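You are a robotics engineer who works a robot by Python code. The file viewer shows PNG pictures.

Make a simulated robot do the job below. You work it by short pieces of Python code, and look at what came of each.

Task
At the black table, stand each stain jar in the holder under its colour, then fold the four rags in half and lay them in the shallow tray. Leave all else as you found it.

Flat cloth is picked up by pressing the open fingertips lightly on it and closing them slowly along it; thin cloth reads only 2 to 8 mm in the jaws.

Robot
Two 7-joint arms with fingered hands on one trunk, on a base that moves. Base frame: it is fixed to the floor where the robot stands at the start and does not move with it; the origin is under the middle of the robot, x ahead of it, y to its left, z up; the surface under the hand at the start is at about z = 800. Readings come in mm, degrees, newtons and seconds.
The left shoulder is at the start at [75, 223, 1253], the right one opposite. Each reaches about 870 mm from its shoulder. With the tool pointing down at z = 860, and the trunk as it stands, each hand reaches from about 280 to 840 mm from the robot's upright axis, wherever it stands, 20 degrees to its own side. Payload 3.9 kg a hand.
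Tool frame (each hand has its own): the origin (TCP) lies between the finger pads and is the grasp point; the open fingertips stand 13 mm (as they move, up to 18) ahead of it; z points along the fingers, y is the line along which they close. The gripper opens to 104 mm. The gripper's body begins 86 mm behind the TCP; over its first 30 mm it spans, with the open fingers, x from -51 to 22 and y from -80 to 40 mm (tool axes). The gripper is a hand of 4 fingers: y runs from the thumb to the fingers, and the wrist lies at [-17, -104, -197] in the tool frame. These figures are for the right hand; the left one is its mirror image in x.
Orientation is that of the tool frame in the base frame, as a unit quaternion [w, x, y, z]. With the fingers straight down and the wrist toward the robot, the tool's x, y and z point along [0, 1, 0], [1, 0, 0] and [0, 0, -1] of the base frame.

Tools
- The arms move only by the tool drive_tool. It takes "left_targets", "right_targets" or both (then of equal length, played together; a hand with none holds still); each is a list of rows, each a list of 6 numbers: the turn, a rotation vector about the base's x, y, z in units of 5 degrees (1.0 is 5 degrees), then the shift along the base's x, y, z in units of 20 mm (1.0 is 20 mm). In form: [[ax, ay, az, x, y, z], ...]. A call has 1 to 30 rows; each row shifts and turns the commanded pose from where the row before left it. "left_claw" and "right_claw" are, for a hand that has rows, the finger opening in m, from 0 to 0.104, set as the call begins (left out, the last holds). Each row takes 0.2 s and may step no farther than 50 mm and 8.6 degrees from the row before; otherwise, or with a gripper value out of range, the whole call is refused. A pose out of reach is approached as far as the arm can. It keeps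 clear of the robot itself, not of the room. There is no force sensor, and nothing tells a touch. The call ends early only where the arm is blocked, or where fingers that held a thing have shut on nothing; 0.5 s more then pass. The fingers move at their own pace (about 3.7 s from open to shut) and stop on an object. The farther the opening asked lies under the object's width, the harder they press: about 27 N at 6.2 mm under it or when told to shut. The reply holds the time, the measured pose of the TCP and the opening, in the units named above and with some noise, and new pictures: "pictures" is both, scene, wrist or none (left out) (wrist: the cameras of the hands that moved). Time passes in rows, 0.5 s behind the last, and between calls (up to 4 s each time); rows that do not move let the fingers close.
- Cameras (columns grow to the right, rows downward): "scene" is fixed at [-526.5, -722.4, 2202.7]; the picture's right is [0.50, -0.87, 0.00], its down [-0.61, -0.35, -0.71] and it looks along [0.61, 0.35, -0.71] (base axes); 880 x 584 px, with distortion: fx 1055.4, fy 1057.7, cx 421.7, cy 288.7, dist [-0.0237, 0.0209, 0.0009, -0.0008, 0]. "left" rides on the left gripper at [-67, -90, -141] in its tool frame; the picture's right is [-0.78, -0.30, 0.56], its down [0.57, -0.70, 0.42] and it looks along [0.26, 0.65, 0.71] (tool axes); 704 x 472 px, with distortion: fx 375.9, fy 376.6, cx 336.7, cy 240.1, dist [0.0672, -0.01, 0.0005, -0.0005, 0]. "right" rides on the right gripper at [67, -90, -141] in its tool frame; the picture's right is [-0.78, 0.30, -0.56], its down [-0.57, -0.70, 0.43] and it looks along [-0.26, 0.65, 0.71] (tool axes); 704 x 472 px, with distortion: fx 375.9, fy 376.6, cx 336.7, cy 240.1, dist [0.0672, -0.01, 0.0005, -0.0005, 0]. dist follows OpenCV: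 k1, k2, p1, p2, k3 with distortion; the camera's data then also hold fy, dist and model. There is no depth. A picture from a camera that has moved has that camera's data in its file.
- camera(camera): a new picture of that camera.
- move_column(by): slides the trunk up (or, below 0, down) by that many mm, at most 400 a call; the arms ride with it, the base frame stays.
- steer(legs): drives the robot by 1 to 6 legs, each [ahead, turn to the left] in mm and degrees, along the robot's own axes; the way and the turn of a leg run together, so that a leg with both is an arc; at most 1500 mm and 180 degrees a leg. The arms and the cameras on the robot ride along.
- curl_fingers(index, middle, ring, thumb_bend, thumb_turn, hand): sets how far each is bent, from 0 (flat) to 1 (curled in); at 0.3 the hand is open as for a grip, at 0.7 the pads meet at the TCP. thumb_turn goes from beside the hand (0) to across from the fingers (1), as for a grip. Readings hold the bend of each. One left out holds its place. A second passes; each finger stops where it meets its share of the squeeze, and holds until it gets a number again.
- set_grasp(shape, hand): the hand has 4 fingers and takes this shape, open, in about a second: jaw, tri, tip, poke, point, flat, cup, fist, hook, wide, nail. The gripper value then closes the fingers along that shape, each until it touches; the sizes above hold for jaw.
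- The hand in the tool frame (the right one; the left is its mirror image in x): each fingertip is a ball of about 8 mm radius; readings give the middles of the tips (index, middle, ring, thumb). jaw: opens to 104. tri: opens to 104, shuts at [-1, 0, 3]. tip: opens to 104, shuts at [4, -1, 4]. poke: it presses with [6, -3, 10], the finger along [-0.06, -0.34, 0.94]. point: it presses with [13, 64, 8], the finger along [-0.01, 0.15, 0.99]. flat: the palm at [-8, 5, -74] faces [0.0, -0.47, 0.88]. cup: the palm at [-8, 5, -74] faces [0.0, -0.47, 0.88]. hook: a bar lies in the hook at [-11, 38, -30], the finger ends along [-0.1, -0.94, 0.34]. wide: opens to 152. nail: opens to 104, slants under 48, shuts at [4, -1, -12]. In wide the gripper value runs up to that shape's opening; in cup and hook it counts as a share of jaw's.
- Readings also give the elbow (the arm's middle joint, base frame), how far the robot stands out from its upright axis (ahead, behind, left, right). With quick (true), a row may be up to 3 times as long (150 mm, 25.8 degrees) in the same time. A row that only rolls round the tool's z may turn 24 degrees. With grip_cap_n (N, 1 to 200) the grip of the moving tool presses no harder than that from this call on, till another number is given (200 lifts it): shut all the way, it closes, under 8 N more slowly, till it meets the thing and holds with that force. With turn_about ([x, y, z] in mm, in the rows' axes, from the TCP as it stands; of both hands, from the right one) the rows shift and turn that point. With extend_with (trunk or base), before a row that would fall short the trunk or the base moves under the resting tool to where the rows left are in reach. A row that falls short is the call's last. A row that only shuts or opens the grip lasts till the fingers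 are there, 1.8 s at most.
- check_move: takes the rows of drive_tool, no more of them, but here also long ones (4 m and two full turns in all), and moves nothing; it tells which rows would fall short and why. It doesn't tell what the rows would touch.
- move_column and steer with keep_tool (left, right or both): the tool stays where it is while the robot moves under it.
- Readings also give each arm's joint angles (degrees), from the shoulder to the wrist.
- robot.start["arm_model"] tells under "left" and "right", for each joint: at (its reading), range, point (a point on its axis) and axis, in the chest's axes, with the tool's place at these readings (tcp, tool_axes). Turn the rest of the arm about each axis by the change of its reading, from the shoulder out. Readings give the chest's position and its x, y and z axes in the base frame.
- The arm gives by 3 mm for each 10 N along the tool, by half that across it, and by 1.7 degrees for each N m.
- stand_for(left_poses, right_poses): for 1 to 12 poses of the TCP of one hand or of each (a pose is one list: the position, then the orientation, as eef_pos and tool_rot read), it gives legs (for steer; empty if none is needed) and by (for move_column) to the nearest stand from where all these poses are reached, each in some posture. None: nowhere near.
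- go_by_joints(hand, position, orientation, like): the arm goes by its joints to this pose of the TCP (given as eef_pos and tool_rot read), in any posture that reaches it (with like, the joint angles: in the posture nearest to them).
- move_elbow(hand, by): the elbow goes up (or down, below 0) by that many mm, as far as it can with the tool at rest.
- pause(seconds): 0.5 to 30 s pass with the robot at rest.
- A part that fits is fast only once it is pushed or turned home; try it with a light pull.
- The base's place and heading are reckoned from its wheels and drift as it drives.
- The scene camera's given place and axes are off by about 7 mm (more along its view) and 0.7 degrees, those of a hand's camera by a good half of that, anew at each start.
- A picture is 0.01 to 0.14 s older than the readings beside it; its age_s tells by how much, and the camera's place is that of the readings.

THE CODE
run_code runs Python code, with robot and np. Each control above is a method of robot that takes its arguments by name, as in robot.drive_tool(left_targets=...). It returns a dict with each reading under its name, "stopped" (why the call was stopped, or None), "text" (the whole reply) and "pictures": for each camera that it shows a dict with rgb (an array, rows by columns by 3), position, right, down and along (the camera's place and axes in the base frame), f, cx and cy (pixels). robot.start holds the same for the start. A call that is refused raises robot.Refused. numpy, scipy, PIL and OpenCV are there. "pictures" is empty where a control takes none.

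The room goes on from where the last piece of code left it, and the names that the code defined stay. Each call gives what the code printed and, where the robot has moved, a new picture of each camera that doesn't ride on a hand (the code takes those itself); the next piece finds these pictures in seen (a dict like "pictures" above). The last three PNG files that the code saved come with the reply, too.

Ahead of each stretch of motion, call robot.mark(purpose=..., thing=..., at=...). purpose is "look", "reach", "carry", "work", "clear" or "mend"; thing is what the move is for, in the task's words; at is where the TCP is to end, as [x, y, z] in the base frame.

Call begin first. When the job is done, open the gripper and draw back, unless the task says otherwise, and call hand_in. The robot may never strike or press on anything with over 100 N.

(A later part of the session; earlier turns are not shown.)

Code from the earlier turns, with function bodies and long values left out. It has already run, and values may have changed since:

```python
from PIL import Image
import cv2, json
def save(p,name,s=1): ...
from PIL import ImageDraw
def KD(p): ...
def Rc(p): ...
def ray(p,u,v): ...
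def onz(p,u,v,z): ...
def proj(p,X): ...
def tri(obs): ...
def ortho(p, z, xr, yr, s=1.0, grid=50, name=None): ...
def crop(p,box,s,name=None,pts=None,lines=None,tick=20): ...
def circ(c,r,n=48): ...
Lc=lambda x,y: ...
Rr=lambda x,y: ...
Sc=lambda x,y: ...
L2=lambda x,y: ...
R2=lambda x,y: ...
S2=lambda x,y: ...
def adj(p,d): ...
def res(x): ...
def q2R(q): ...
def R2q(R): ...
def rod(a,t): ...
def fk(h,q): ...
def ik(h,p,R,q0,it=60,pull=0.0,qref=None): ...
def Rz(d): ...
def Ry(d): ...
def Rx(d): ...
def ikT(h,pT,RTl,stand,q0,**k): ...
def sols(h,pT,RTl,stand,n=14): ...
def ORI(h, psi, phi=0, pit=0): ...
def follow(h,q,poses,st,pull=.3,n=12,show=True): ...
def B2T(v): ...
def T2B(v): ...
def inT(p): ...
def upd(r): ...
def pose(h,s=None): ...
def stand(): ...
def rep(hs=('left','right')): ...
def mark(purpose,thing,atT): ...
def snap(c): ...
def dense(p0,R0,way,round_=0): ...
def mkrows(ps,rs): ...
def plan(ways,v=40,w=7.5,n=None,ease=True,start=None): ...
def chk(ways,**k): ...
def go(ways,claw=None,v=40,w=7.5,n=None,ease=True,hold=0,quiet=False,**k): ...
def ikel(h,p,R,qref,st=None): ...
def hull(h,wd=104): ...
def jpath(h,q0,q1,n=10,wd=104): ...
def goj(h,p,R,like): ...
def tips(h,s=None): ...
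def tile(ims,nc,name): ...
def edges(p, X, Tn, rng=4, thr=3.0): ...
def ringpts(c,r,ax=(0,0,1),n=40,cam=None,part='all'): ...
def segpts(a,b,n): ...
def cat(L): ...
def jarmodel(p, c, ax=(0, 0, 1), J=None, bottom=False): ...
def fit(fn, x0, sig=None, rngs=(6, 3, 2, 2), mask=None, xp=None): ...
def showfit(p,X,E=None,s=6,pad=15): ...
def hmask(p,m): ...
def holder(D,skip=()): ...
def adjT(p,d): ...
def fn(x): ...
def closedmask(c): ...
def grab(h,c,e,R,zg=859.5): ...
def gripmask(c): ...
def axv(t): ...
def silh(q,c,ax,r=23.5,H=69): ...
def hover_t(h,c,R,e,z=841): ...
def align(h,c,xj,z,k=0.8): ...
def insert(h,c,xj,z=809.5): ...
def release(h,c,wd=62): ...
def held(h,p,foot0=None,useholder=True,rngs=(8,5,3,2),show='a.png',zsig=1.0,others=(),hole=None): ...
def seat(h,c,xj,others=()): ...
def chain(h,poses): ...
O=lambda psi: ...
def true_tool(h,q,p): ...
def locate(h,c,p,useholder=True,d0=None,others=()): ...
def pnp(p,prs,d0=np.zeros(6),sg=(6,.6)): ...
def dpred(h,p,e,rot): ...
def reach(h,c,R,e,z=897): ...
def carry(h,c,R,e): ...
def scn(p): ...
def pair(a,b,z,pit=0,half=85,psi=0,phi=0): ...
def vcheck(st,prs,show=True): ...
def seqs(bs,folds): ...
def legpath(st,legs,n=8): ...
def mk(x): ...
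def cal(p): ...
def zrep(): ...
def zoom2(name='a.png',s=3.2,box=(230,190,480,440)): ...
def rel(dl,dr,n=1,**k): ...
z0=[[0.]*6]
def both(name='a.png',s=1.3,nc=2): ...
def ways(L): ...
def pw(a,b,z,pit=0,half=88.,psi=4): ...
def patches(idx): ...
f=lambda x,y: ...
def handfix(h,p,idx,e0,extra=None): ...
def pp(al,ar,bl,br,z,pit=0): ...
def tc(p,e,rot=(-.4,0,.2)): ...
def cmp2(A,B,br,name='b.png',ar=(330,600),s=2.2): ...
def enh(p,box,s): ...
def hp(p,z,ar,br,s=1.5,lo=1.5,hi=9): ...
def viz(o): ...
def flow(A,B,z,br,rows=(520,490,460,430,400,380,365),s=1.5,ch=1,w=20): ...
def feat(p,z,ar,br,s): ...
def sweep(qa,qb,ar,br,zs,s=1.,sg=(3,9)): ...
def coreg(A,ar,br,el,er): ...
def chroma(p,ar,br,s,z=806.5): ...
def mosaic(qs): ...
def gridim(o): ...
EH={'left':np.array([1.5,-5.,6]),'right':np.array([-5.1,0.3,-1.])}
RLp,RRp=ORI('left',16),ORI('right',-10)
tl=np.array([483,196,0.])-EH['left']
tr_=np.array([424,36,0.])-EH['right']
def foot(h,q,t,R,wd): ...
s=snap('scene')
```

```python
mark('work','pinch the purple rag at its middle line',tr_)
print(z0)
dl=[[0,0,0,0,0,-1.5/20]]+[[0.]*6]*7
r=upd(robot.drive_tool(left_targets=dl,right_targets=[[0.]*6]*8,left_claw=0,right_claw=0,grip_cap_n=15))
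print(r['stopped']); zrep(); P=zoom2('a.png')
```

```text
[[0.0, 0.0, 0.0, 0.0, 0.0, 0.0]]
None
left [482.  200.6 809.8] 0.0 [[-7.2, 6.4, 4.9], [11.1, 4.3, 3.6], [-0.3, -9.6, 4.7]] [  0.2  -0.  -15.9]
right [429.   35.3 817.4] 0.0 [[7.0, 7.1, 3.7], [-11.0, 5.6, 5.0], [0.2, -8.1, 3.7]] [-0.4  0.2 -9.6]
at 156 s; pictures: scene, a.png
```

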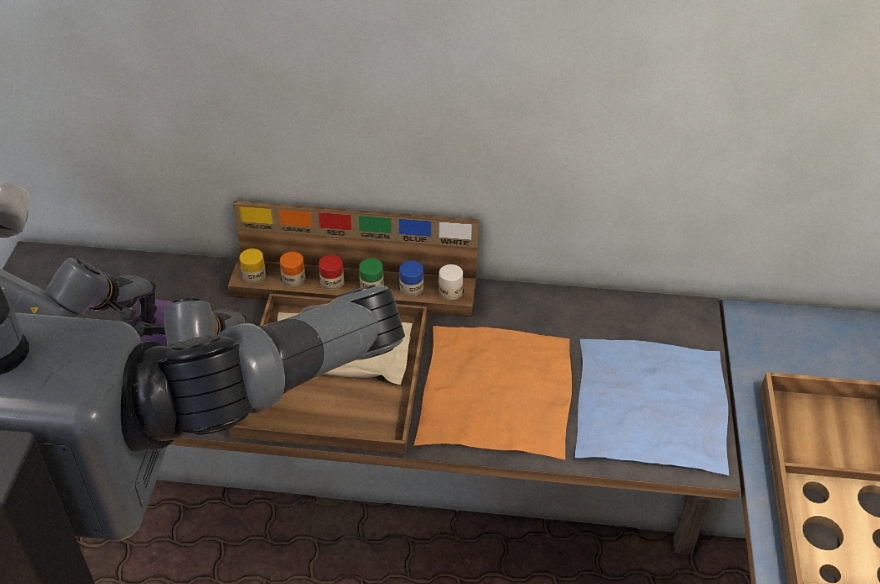

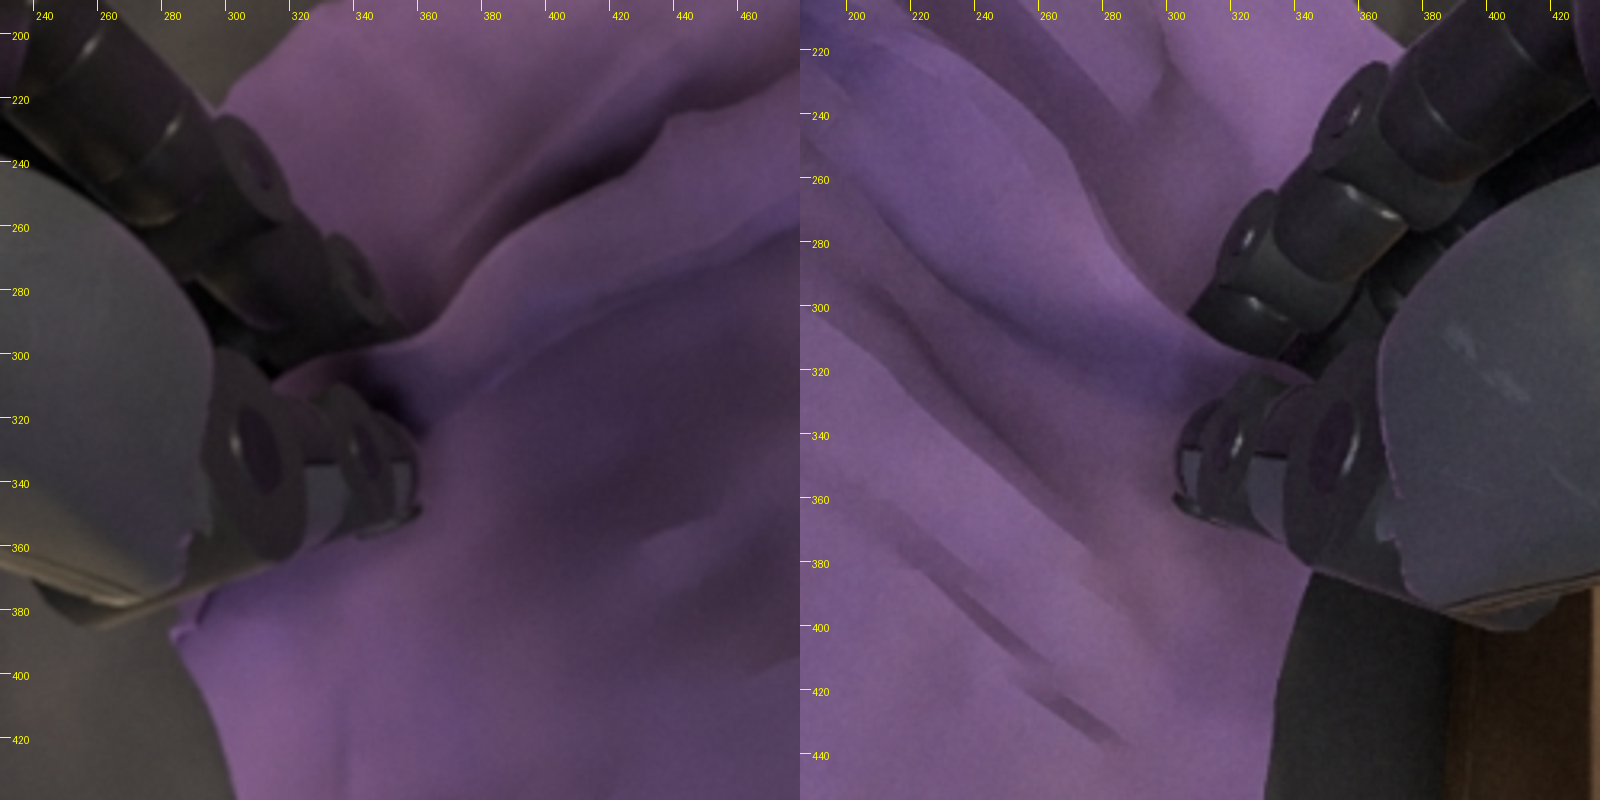

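```python
mark('carry','purple rag',[429,36,880])
r=upd(robot.drive_tool(left_targets=[[0,0,0,0,0,x/20] for x in (6,12,16,16,12)],right_targets=[[0,0,0,0,0,x/20] for x in (6,12,16,16,12)]))
print(r['stopped']); zrep(); P=both('a.png'); PT1=P
tile([ortho(tc(P[h],EH[h]),805,(270,620),(-50,300),2.2,50) for h in P],2,'b.png')
```

```text
None
left [481.  201.2 869.8] 0.0 [[-7.1, 4.7, 4.6], [10.7, 2.9, 4.0], [-0.3, -9.6, 4.7]] [  0.1   0.2 -16.5]
right [429.2  35.4 876.7] 0.0 [[6.9, 6.8, 3.0], [-11.4, 3.3, 5.2], [0.6, -8.3, 3.4]] [-0.4  0.3 -9.6]
at 158 s; pictures: scene, a.png, b.png
```

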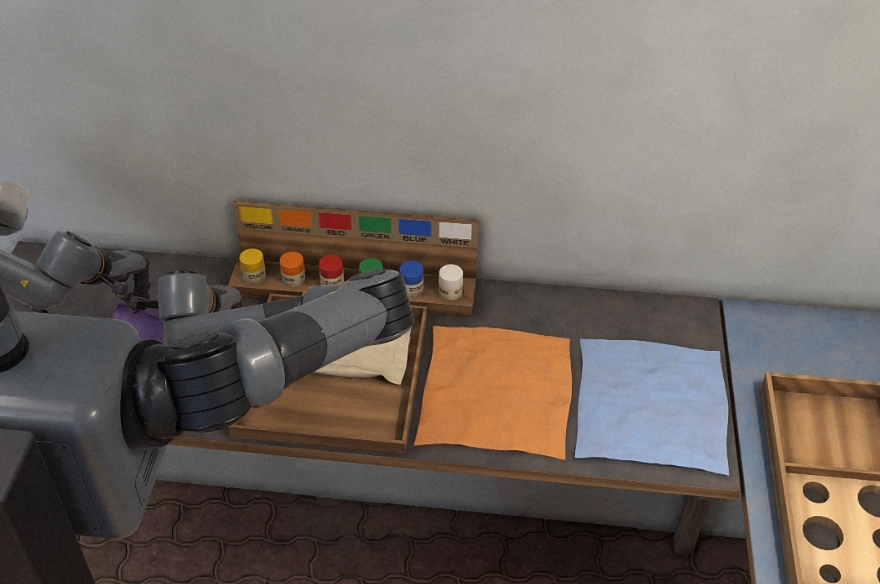

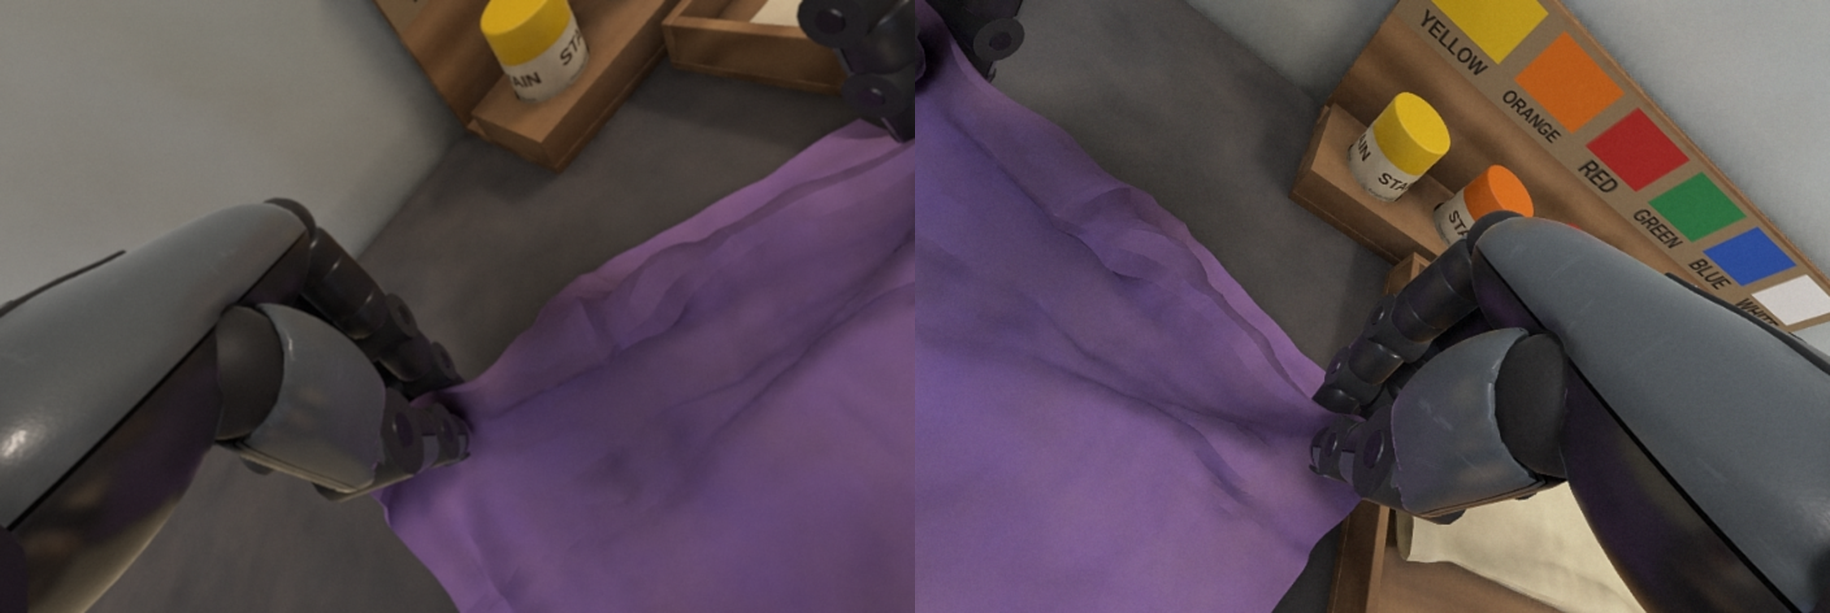

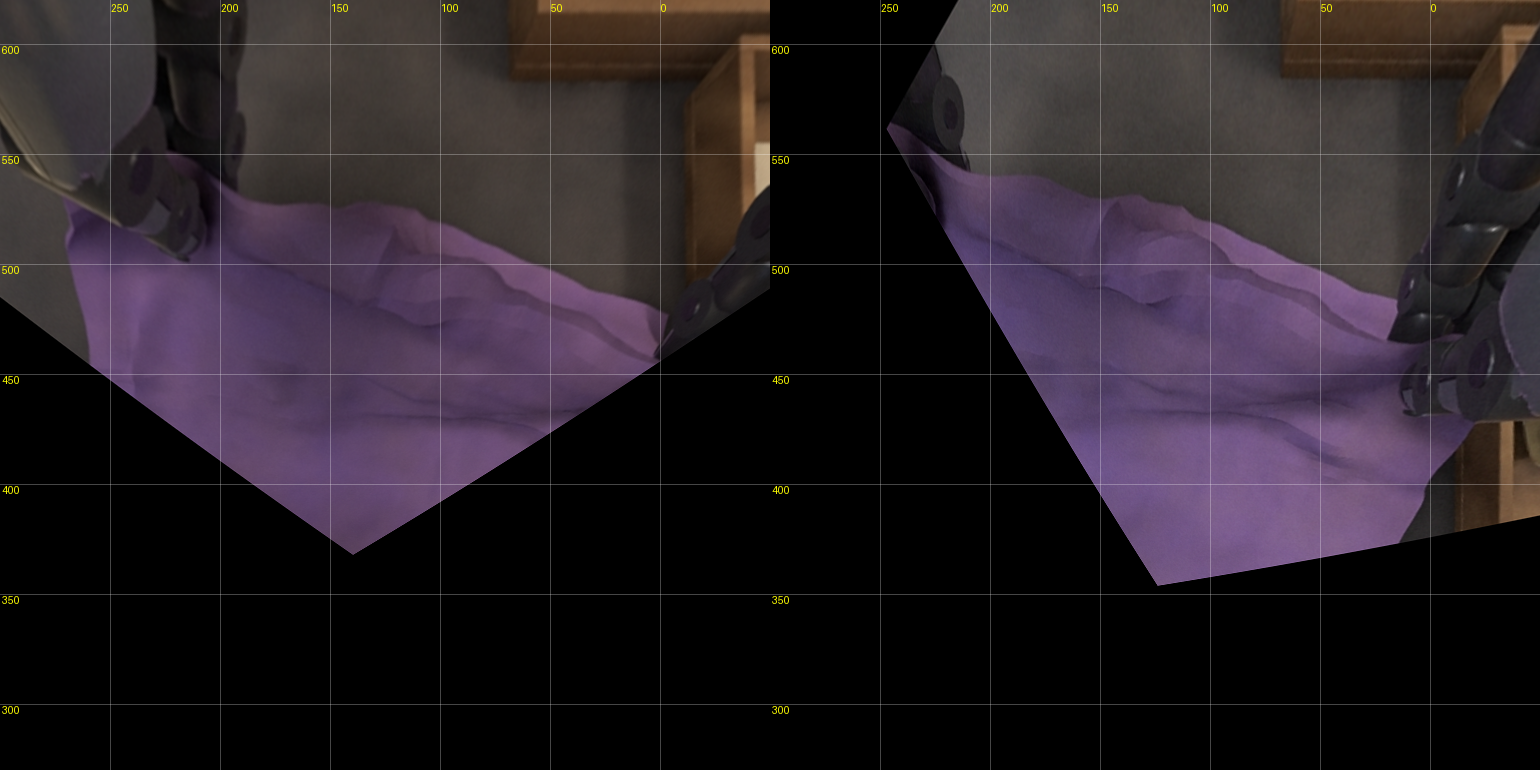

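```python
def pw2(a,b,z,pit=0,half=86.,psl=3,psr=8,yaw=0,E=None):
    E=E or EH
    return {h:(np.array([a,b,z],float)+Rz(yaw)@[0,s*half,0]-E[h],Rz(yaw)@Ry(-pit)@ORI(h,ps)) for h,s,ps in [('left',1,psl),('right',-1,psr)]}
ET={'left':np.array([-2.5,-2,4.5]),'right':np.array([-7.4,2.5,-2])}
for h in ['left','right']: print(pose(h)[0]+EH[h])
W=[pw2(450,112,950,2,85.5,11,-4,-14),pw2(438,50,1010,8,86,5,5,-4),pw2(415,-158,1005,15,86,E=ET)]
tr=chk(ways(W),v=28)
W2=W+[pw2(410,-158,966,15,E=ET),pw2(380,-158,935,17,E=ET),pw2(400,-158,915,17,E=ET),pw2(350,-158,870,18,E=ET),pw2(310,-158,842,18,E=ET)]
tr=chk(ways(W2),v=30)
```

```text
[482.5 196.2 875.8]
[424.1  35.7 875.7]
16 rows: every row is in reach
left fingertips at the last pose, as now bent (base frame): [[420.0, 95.0, 998.0], [412.0, 111.0, 998.0], [382.0, 120.0, 1063.0], [404.0, 96.0, 995.0]]
right fingertips at the last pose, as now bent (base frame): [[488.0, -52.0, 1005.0], [495.0, -68.0, 1004.0], [482.0, -96.0, 1070.0], [479.0, -65.0, 1003.0]]
23 rows: every row is in reach
left fingertips at the last pose, as now bent (base frame): [[323.0, 54.0, 835.0], [315.0, 70.0, 835.0], [282.0, 77.0, 899.0], [307.0, 55.0, 831.0]]
right fingertips at the last pose, as now bent (base frame): [[391.0, -92.0, 842.0], [398.0, -109.0, 841.0], [382.0, -138.0, 906.0], [383.0, -106.0, 839.0]]
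at 158 s; pictures: scene
```

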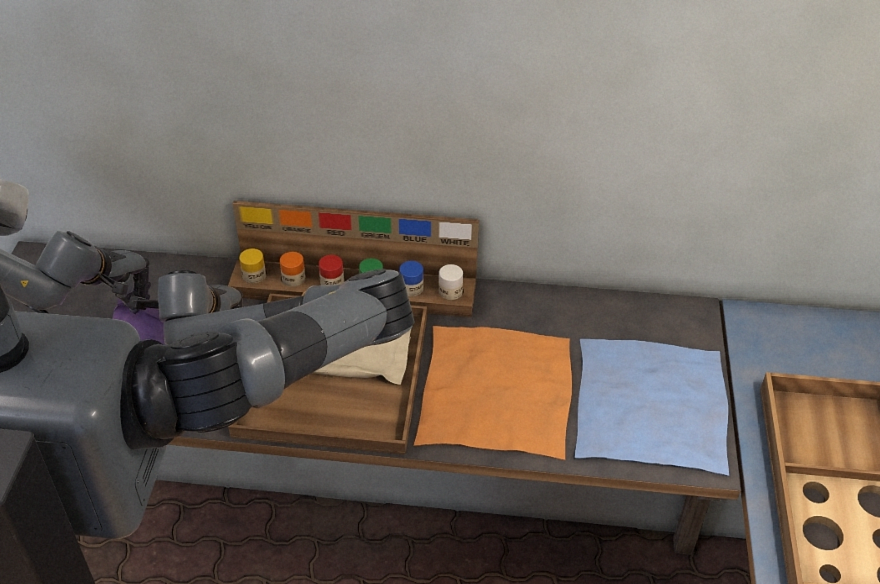

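```python
W=[pw2(450,115,965,2,85.5,11,-4,-14),pw2(438,60,1010,8,86,5,5,-4),pw2(405,-158,1000,13,86,E=ET)]
mark('carry','purple rag',W[-1]['right'][0])
go(ways(W),v=28)
P=both('a.png'); PH1=P; s=snap('scene'); crop(s,(200,200,480,470),4).save('b.png')
```

```text
left [407.2 -70.7 996.2] y [0.97, -0.05, 0.23] z [0.23, 0.0, -0.97] w 0.0 q [103.0, 14.0, -105.0, 105.0, 44.0, -78.0, 124.0] el [ 282.  266. 1317.]
right [ 412.5 -246.8 1002.3] y [0.97, 0.13, 0.22] z [0.22, 0.0, -0.97] w 0.0 q [49.0, 115.0, -88.0, 130.0, -2.0, -17.0, 100.0] el [  -4. -390. 1353.]
t 161.3 stand [ -88.   105.8    0.5 1252.9]
at 162 s; pictures: scene, a.png, b.png
```

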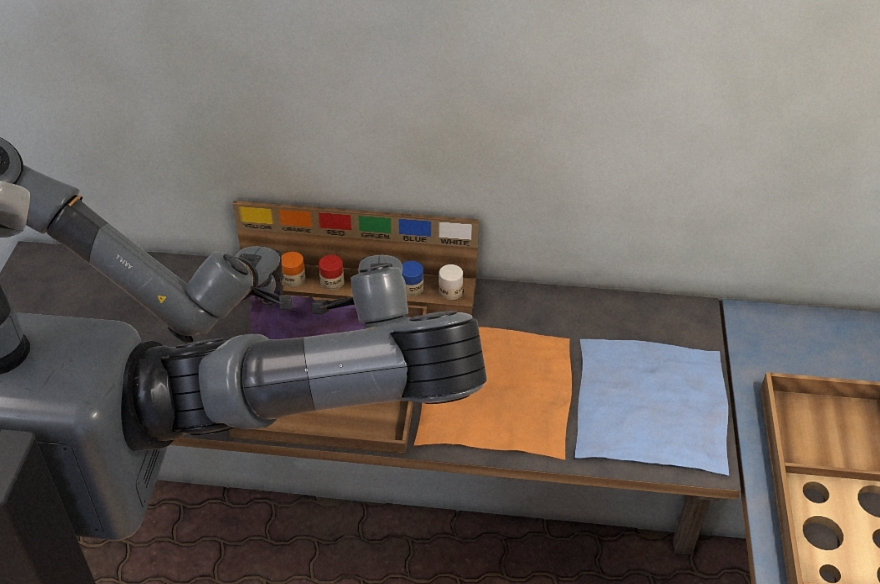

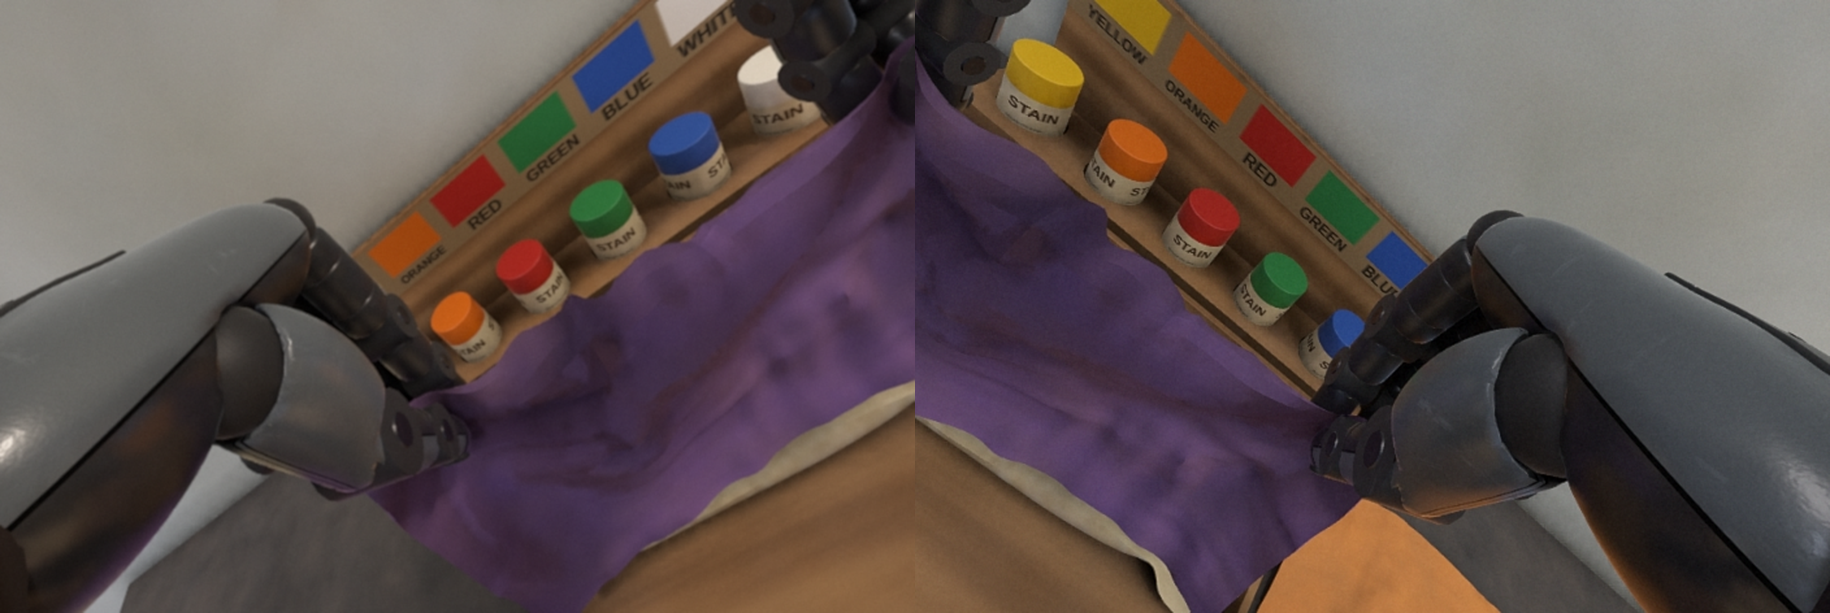

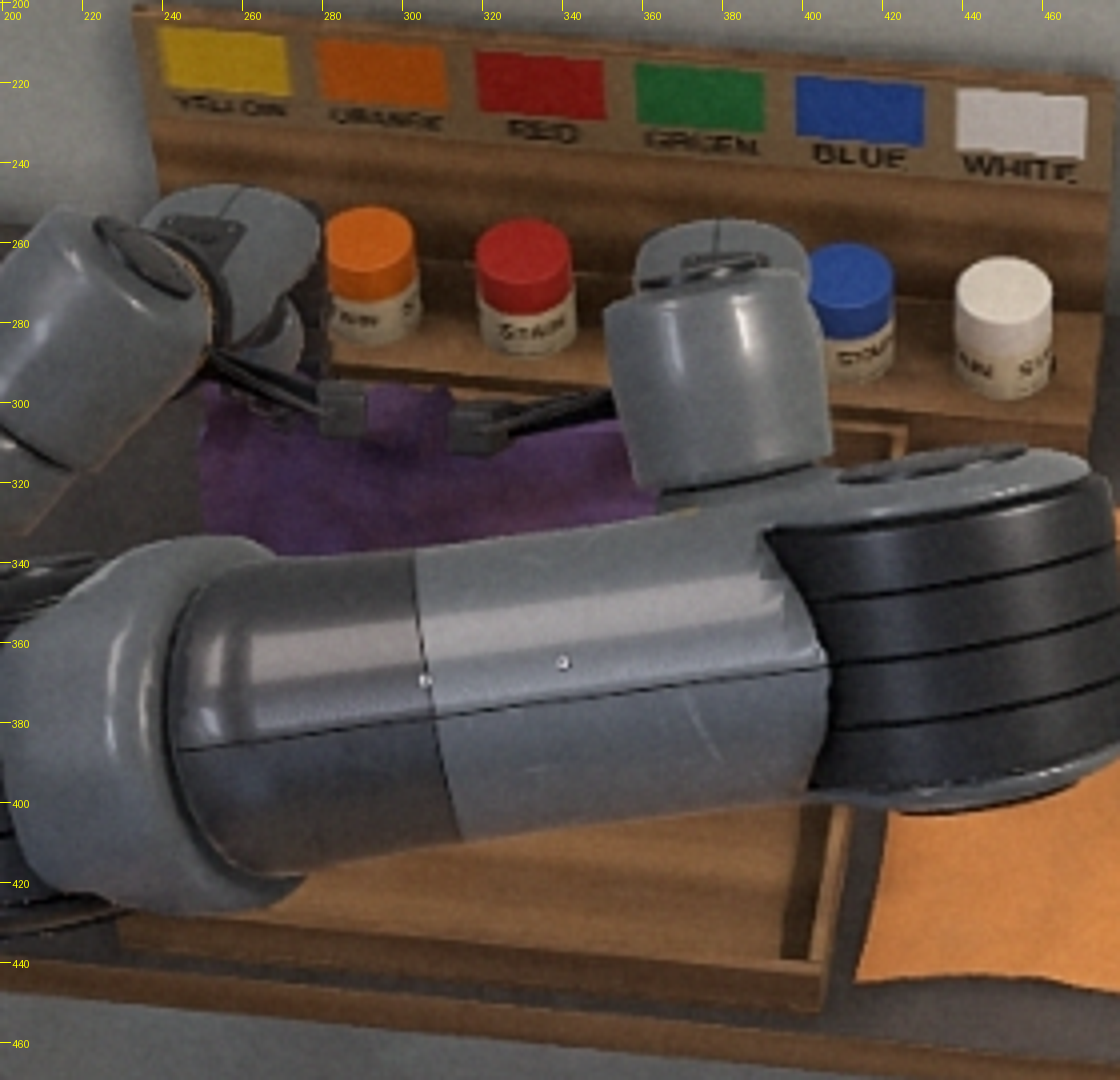

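```python
eL,qL,_=handfix('left',PH1['left'],[1,2,3,4],ET['left'])
eR,qR,_=handfix('right',PH1['right'],[2,3,4,5],ET['right'])
def vplane(p,a,br,zr,s=2.,grid=50):
    zs=np.arange(zr[1],zr[0],-1/s); ys=np.arange(br[1],br[0],-1/s); Y,Z=np.meshgrid(ys,zs)
    uv=proj(p,np.stack([np.full(Y.size,a),Y.ravel(),Z.ravel()],1)).astype(np.float32)
    im=Image.fromarray(cv2.remap(p['rgb'],uv[:,0].reshape(Y.shape),uv[:,1].reshape(Y.shape),cv2.INTER_CUBIC)); d=ImageDraw.Draw(im,'RGBA')
    for z in range(int(np.ceil(zr[0]/grid))*grid,int(zr[1]),grid):
        r=(zr[1]-z)*s; d.line([(0,r),(im.width,r)],fill=(255,255,255,70)); d.text((2,r),str(z),fill=(255,255,0))
    for y in range(int(np.ceil(br[0]/grid))*grid,int(br[1]),grid):
        c=(br[1]-y)*s; d.line([(c,0),(c,im.height)],fill=(255,255,255,70)); d.text((c+1,2),str(y),fill=(255,255,0))
    return im
tile([vplane(qL,405,(-320,0),(780,1040),2.5),vplane(qR,405,(-320,0),(780,1040),2.5)],2,'a.png')
print(qL['position'],qR['position'])
```

```text
left [-3.05, -4.09, 7.0, -0.75, 0.22, 0.1] (110, 0.11) true [ 403.7  -74.8 1002.5] e [-3.6 -4.1  6.3]
right [1.86, 2.08, -1.13, 0.01, 0.09, 0.17] (110, 0.08) true [ 406.5 -244.7  999.4] e [-6.1  2.1 -2.9]
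[ 281.2 -138.1 1119.2] [ 287.7 -188.5 1116.4]
at 162 s; pictures: a.png
```

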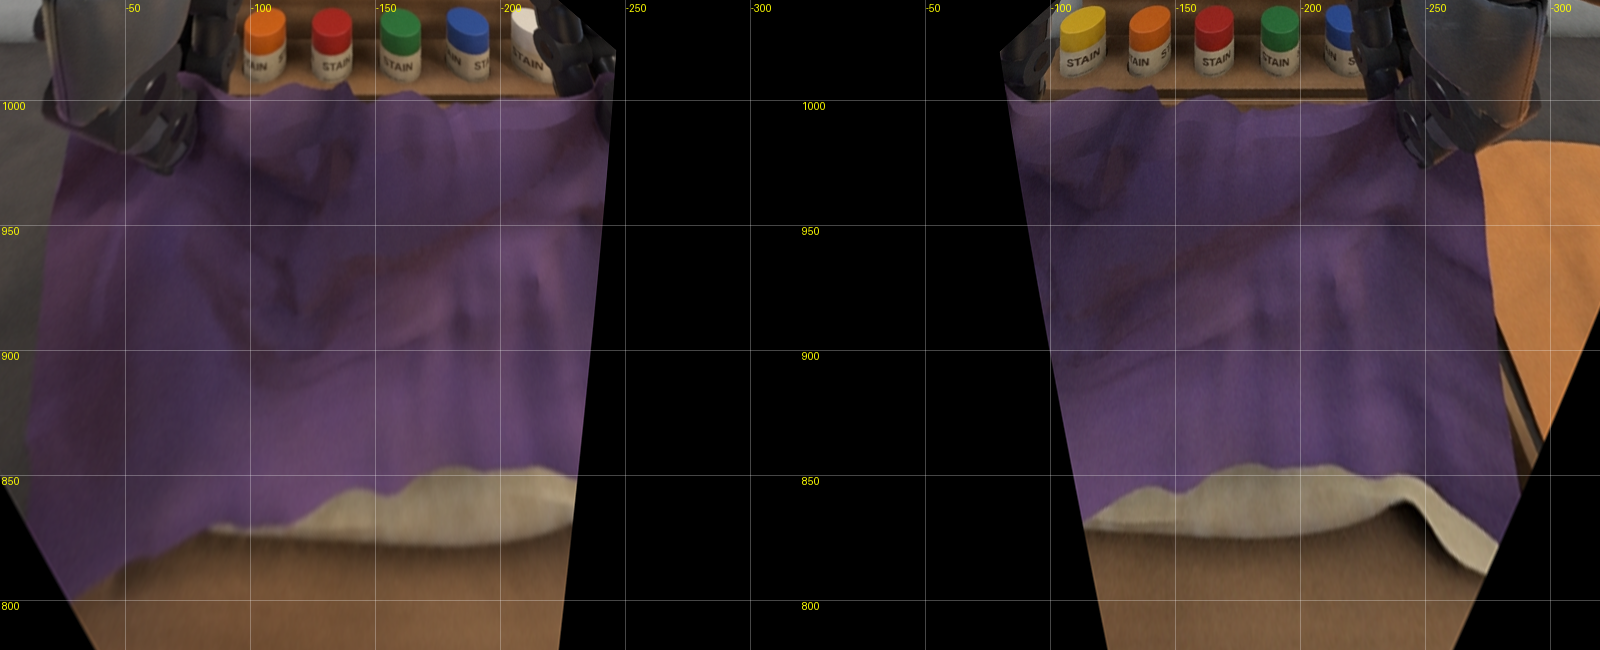

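```python
def sweep(qL,qR,avals,br,zr,s=1.,win=15,ref=405):
    # plane sweep seen from left camera over reference plane a=ref
    zs=np.arange(zr[1],zr[0],-1/s); ys=np.arange(br[1],br[0],-1/s); Y,Z=np.meshgrid(ys,zs)
    P0=np.stack([np.full(Y.size,float(ref)),Y.ravel(),Z.ravel()],1); c=qL['position']
    def samp(p,X):
        uv=proj(p,X).astype(np.float32); g=np.log(p['rgb'].astype(np.float32).sum(2)+20); g=cv2.GaussianBlur(g,(0,0),1.2)
        im=cv2.remap(g,uv[:,0].reshape(Y.shape),uv[:,1].reshape(Y.shape),cv2.INTER_LINEAR,borderValue=np.nan); return im
    A=samp(qL,P0); best=[]
    f=lambda x:cv2.GaussianBlur(x,(0,0),win/2.5)
    for a in avals:
        X=c+(P0-c)*(a-c[0])/(ref-c[0]); B=samp(qR,X)
        ma,mb=f(A),f(B); n=(f(A*B)-ma*mb)/np.sqrt(np.maximum(f(A*A)-ma*ma,1e-6)*np.maximum(f(B*B)-mb*mb,1e-6)); best.append(np.nan_to_num(n,nan=-1))
    best=np.array(best); k=best.argmax(0); aa=np.array(avals)[k]
    X=c+(P0-c)*((aa.ravel()-c[0])/(ref-c[0]))[:,None]
    return X.reshape(*Y.shape,3),best.max(0),ys,zs
X,q,ys,zs=sweep(qL,qR,np.arange(365,440,1.),(-240,-90),(820,1010),1,12)
np.set_printoptions(linewidth=220)
for i in range(5,len(zs),10):
    print(int(zs[i]),' '.join('%3d/%4d%s'%(X[i,j,0],X[i,j,2],'*' if q[i,j]>.93 else ' ') for j in range(25,len(ys)-10,12)))
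print(ys[25:len(ys)-10:12])
```

```text
1005 415/ 995  399/1010  393/1016  429/ 982  439/ 973  439/ 973  439/ 973  439/ 973  421/ 990  417/ 993 
995 406/ 993* 398/1002* 397/1003  389/1011  395/1005  439/ 960  439/ 960  439/ 960  423/ 976  413/ 986 
985 397/ 993* 392/ 999  392/ 999  392/ 999  390/1001  391/1000  391/1000  387/1004  396/ 994  399/ 991 
975 394/ 987  388/ 994  389/ 993  389/ 993  387/ 995  388/ 994  387/ 995  387/ 995* 392/ 990* 393/ 988 
965 397/ 974  387/ 987  387/ 987  386/ 988  418/ 948  417/ 950  385/ 989  384/ 991  395/ 977  407/ 962*
955 425/ 928  384/ 982* 385/ 981* 384/ 982  419/ 936  388/ 977  405/ 955  404/ 956  400/ 961* 409/ 949*
945 420/ 923  384/ 974* 384/ 974  381/ 978  386/ 971  417/ 928  407/ 942* 405/ 945* 407/ 942* 365/1001 
935 421/ 911  385/ 964  432/ 894  406/ 933  388/ 960  404/ 936* 405/ 935* 405/ 935* 404/ 936* 365/ 994 
925 439/ 871  388/ 951  397/ 937  404/ 926* 402/ 929* 405/ 925* 405/ 925* 404/ 926* 403/ 928* 365/ 987 
915 439/ 858  394/ 933  394/ 933* 395/ 931* 398/ 926* 405/ 915* 405/ 915* 404/ 916* 405/ 915* 365/ 980 
905 421/ 877  395/ 922* 396/ 920* 401/ 911* 402/ 910  407/ 901* 406/ 903* 405/ 905* 405/ 905* 365/ 974 
895 427/ 855  398/ 907* 401/ 902* 404/ 896* 406/ 893* 406/ 893* 407/ 891* 405/ 895* 404/ 896* 365/ 967 
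885 433/ 832  402/ 890* 399/ 896* 407/ 881* 406/ 883* 404/ 886* 406/ 883* 404/ 886* 404/ 886* 365/ 960 
875 439/ 807  406/ 873* 400/ 884* 404/ 876  403/ 878* 404/ 876  405/ 875* 405/ 875* 403/ 878* 365/ 953 
865 365/ 947  411/ 852  400/ 875  403/ 869* 403/ 869  404/ 867  404/ 867* 402/ 871  402/ 871* 365/ 947 
855 365/ 940  416/ 831  403/ 859* 401/ 863  402/ 861  410/ 844* 405/ 855* 412/ 840* 365/ 940  365/ 940 
845 365/ 933  420/ 811  402/ 851* 402/ 851* 398/ 860  414/ 825  420/ 811* 416/ 820* 365/ 933  365/ 933 
835 365/ 926  433/ 770  421/ 798  415/ 812  434/ 768  431/ 775  419/ 802  417/ 807  365/ 926  365/ 926 
825 365/ 920  438/ 746* 430/ 765* 424/ 779* 434/ 756* 430/ 765* 439/ 744* 439/ 744* 365/ 920  365/ 920 
[-115. -127. -139. -151. -163. -175. -187. -199. -211. -223.]
at 162 s; pictures: none, as the robot has not moved
```

```python
ET={'left':eL.copy(),'right':eR.copy()}
W=[pw2(400,-162,960,14,E=ET),pw2(383,-162,940,15,E=ET),pw2(397,-162,921,16,E=ET)]
mark('work','fold the purple rag into the tray',[314,-248,838])
go(ways(W),v=11)
P=both('a.png'); PH2=P
qL2,qR2=tc(P['left'],ET['left']),tc(P['right'],ET['right'])
tile([ortho(qL2,808,(270,600),(-330,0),2.3,50),ortho(qR2,808,(270,600),(-330,0),2.3,50)],2,'b.png')
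```

```text
left [401.3 -71.3 914.7] y [0.96, -0.05, 0.28] z [0.28, -0.0, -0.96] w 0.0 q [96.0, 6.0, -114.0, 97.0, 35.0, -77.0, 132.0] el [ 279.  242. 1269.]
right [ 403.  -250.   923.8] y [0.95, 0.15, 0.28] z [0.28, 0.0, -0.96] w 0.0 q [44.0, 105.0, -93.0, 117.0, -45.0, -20.0, 137.0] el [  28. -398. 1319.]
t 164.2 stand [ -88.2  105.5    0.5 1256.5]
at 164 s; pictures: scene, a.png, b.png
```

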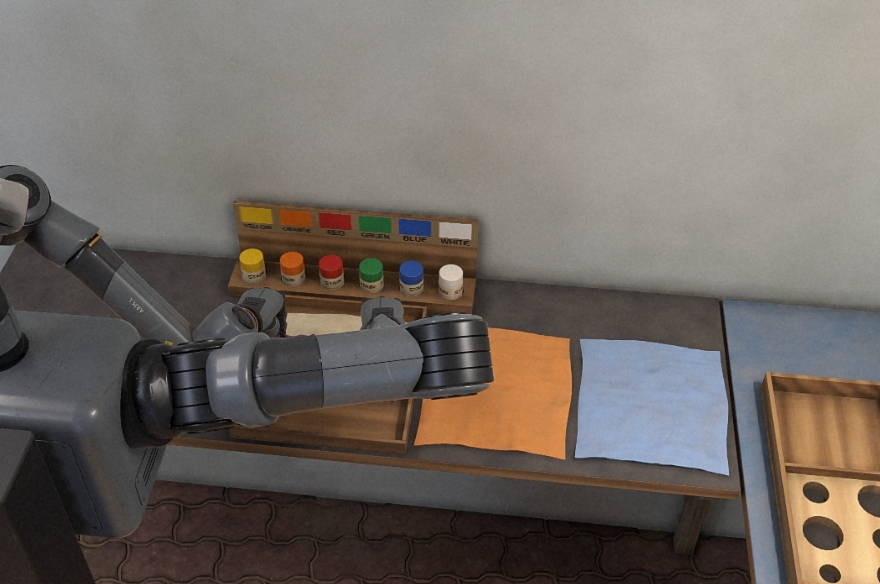

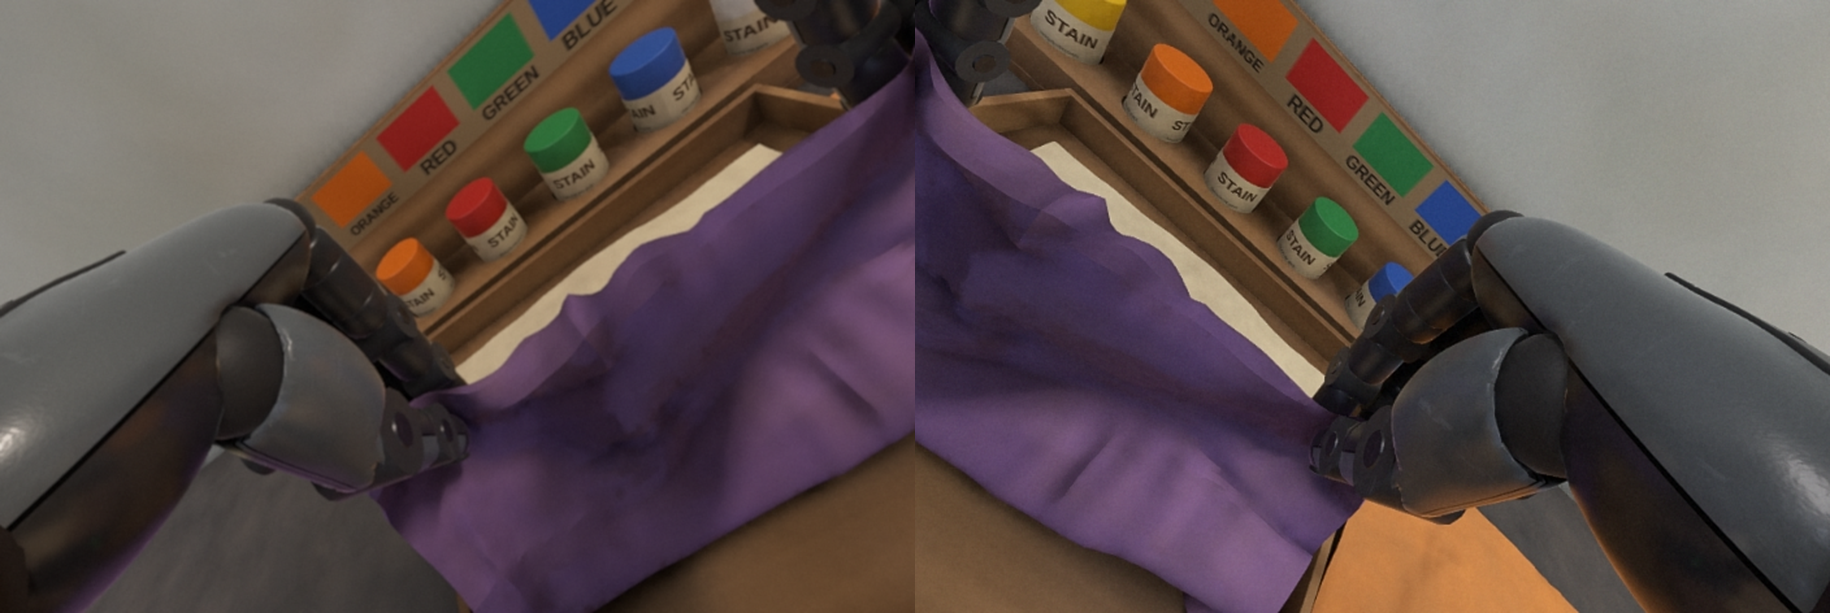

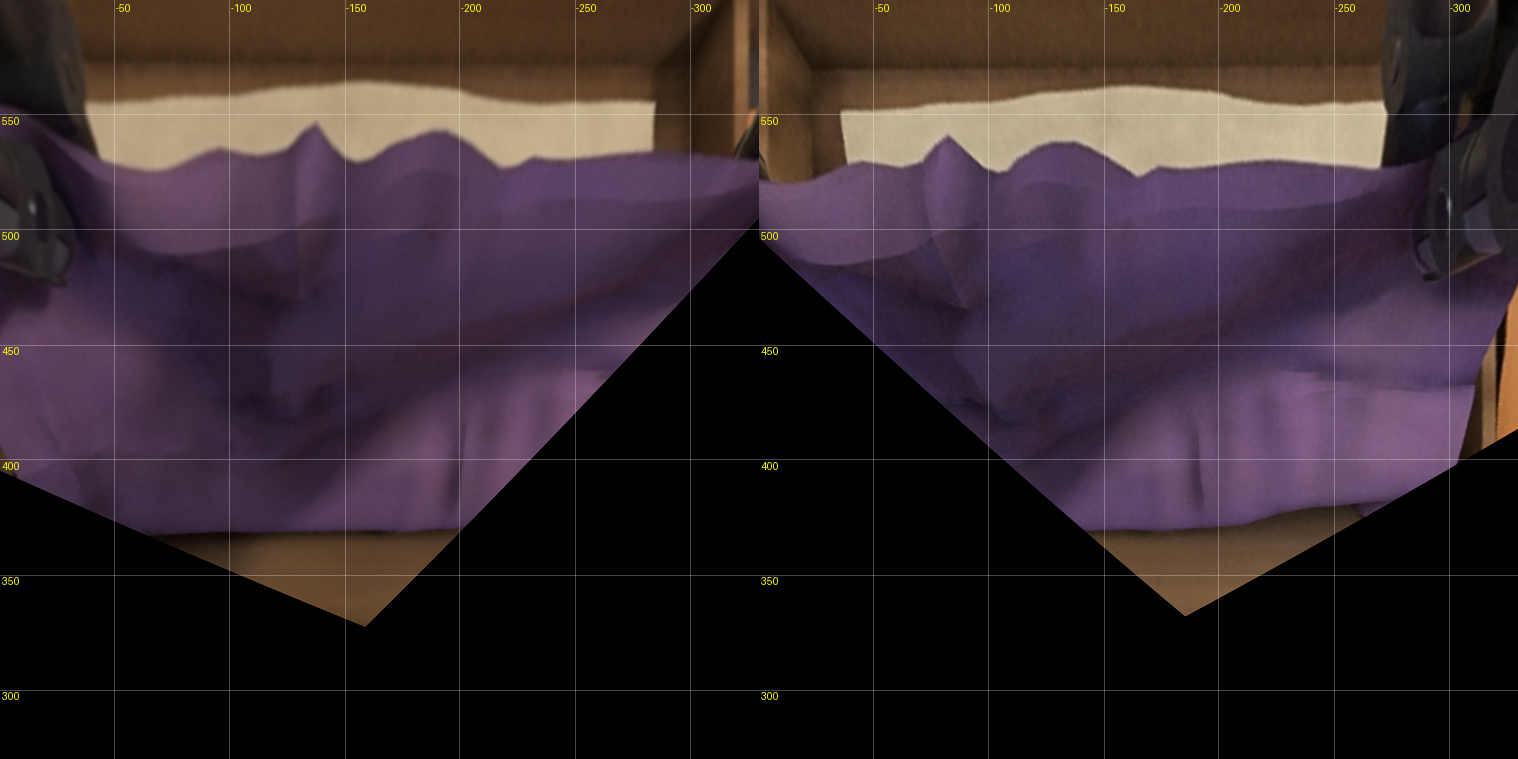

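```python
tile([Image.fromarray(np.clip((np.array(crop(PH2['left'],(270,300,560,472),3)).astype(float)/255)**.7*300,0,255).astype(np.uint8)),Image.fromarray(np.clip((np.array(crop(PH2['right'],(100,300,390,472),3)).astype(float)/255)**.7*300,0,255).astype(np.uint8))],2,'a.png')
s=snap('scene'); crop(s,(220,280,440,460),5).save('b.png')
```

```text
at 164 s; pictures: a.png, b.png
```

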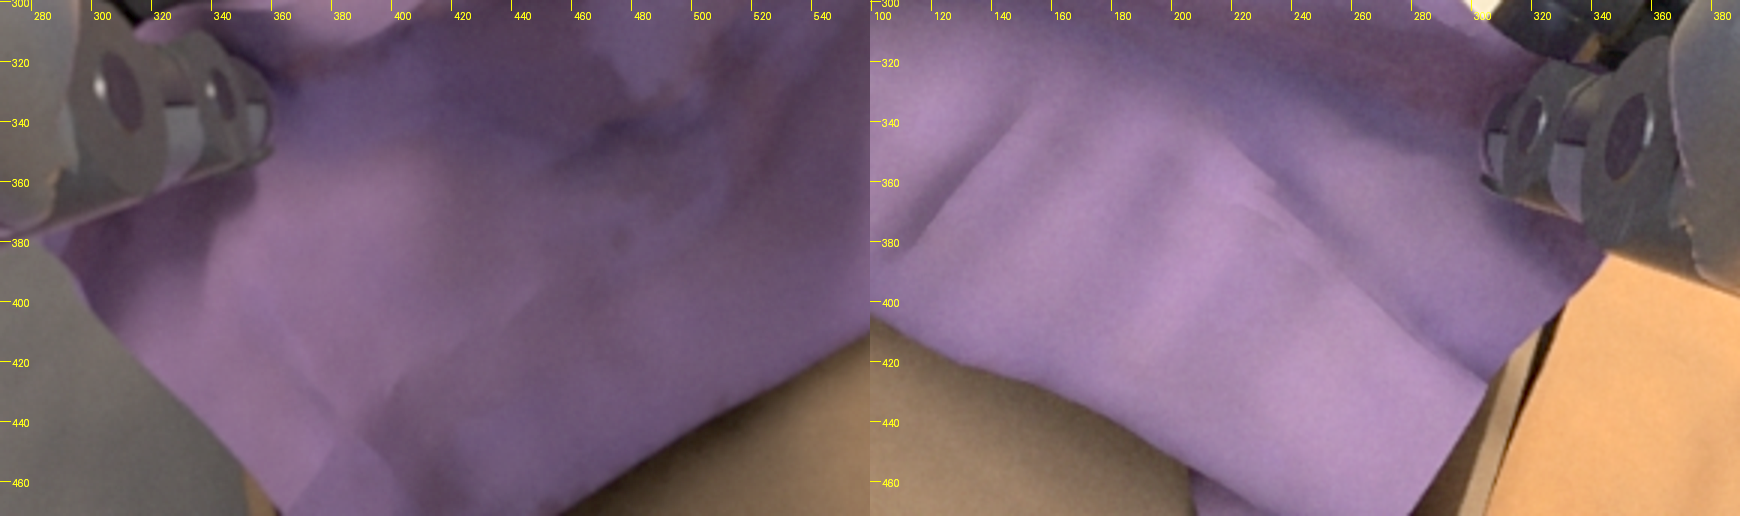

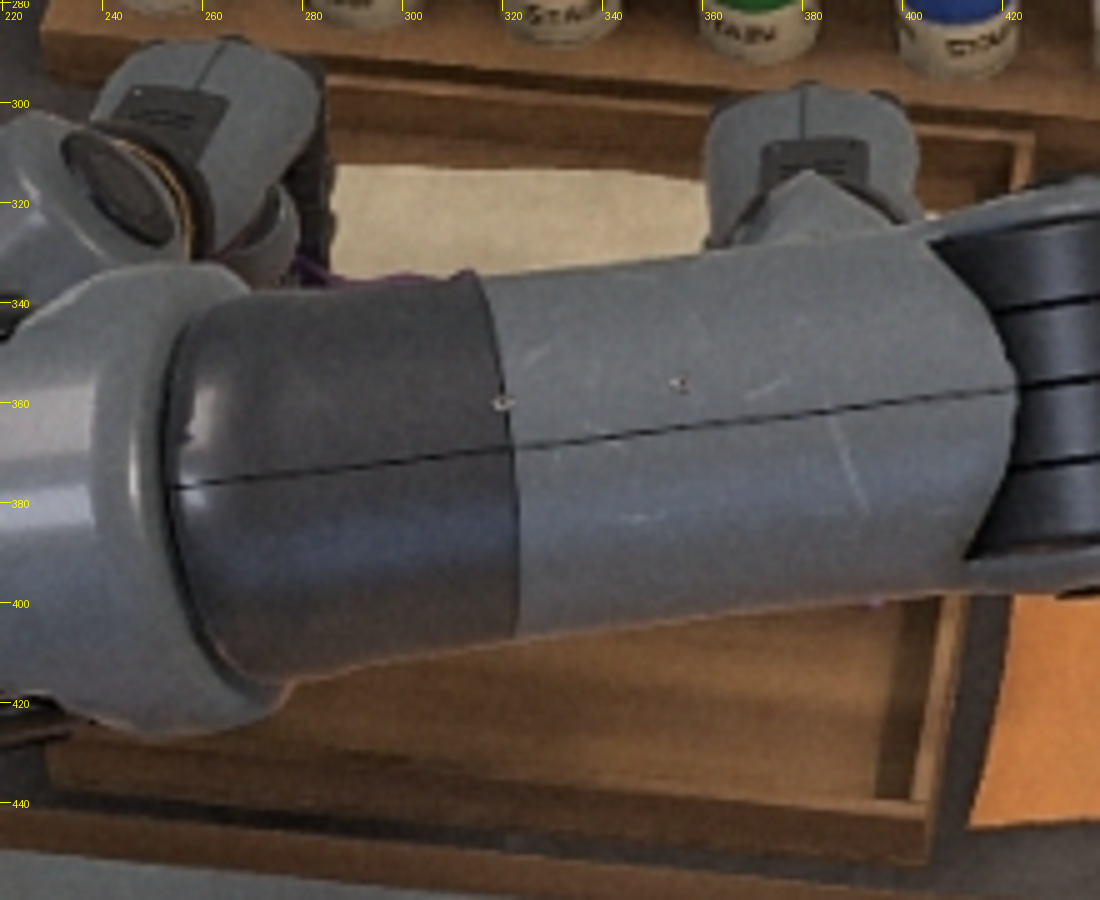

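```python
mark('mend','purple rag, corner turned under',[395,-248,921])
W=[pw2(402,-162,972,15,E=ET),pw2(452,-162,996,15,E=ET),pw2(430,-162,970,15,E=ET),pw2(396,-162,954,15,E=ET),pw2(378,-162,938,16,E=ET)]
go(ways(W),v=16)
P=both('a.png'); PH3=P
qL2,qR2=tc(P['left'],ET['left']),tc(P['right'],ET['right'])
tile([ortho(qL2,808,(270,600),(-330,0),2.3,50),ortho(qR2,808,(270,600),(-330,0),2.3,50)],2,'b.png')
```

```text
left [381.  -72.3 931.3] y [0.96, -0.05, 0.28] z [0.28, -0.0, -0.96] w 0.0 q [98.0, 7.0, -112.0, 102.0, 36.0, -81.0, 133.0] el [ 280.  243. 1277.]
right [ 383.5 -249.3  941.1] y [0.95, 0.14, 0.27] z [0.27, -0.0, -0.96] w 0.0 q [41.0, 111.0, -89.0, 123.0, -43.0, -19.0, 136.0] el [   7. -394. 1336.]
t 167.7 stand [ -88.   105.7    0.5 1252.4]
at 168 s; pictures: scene, a.png, b.png
```

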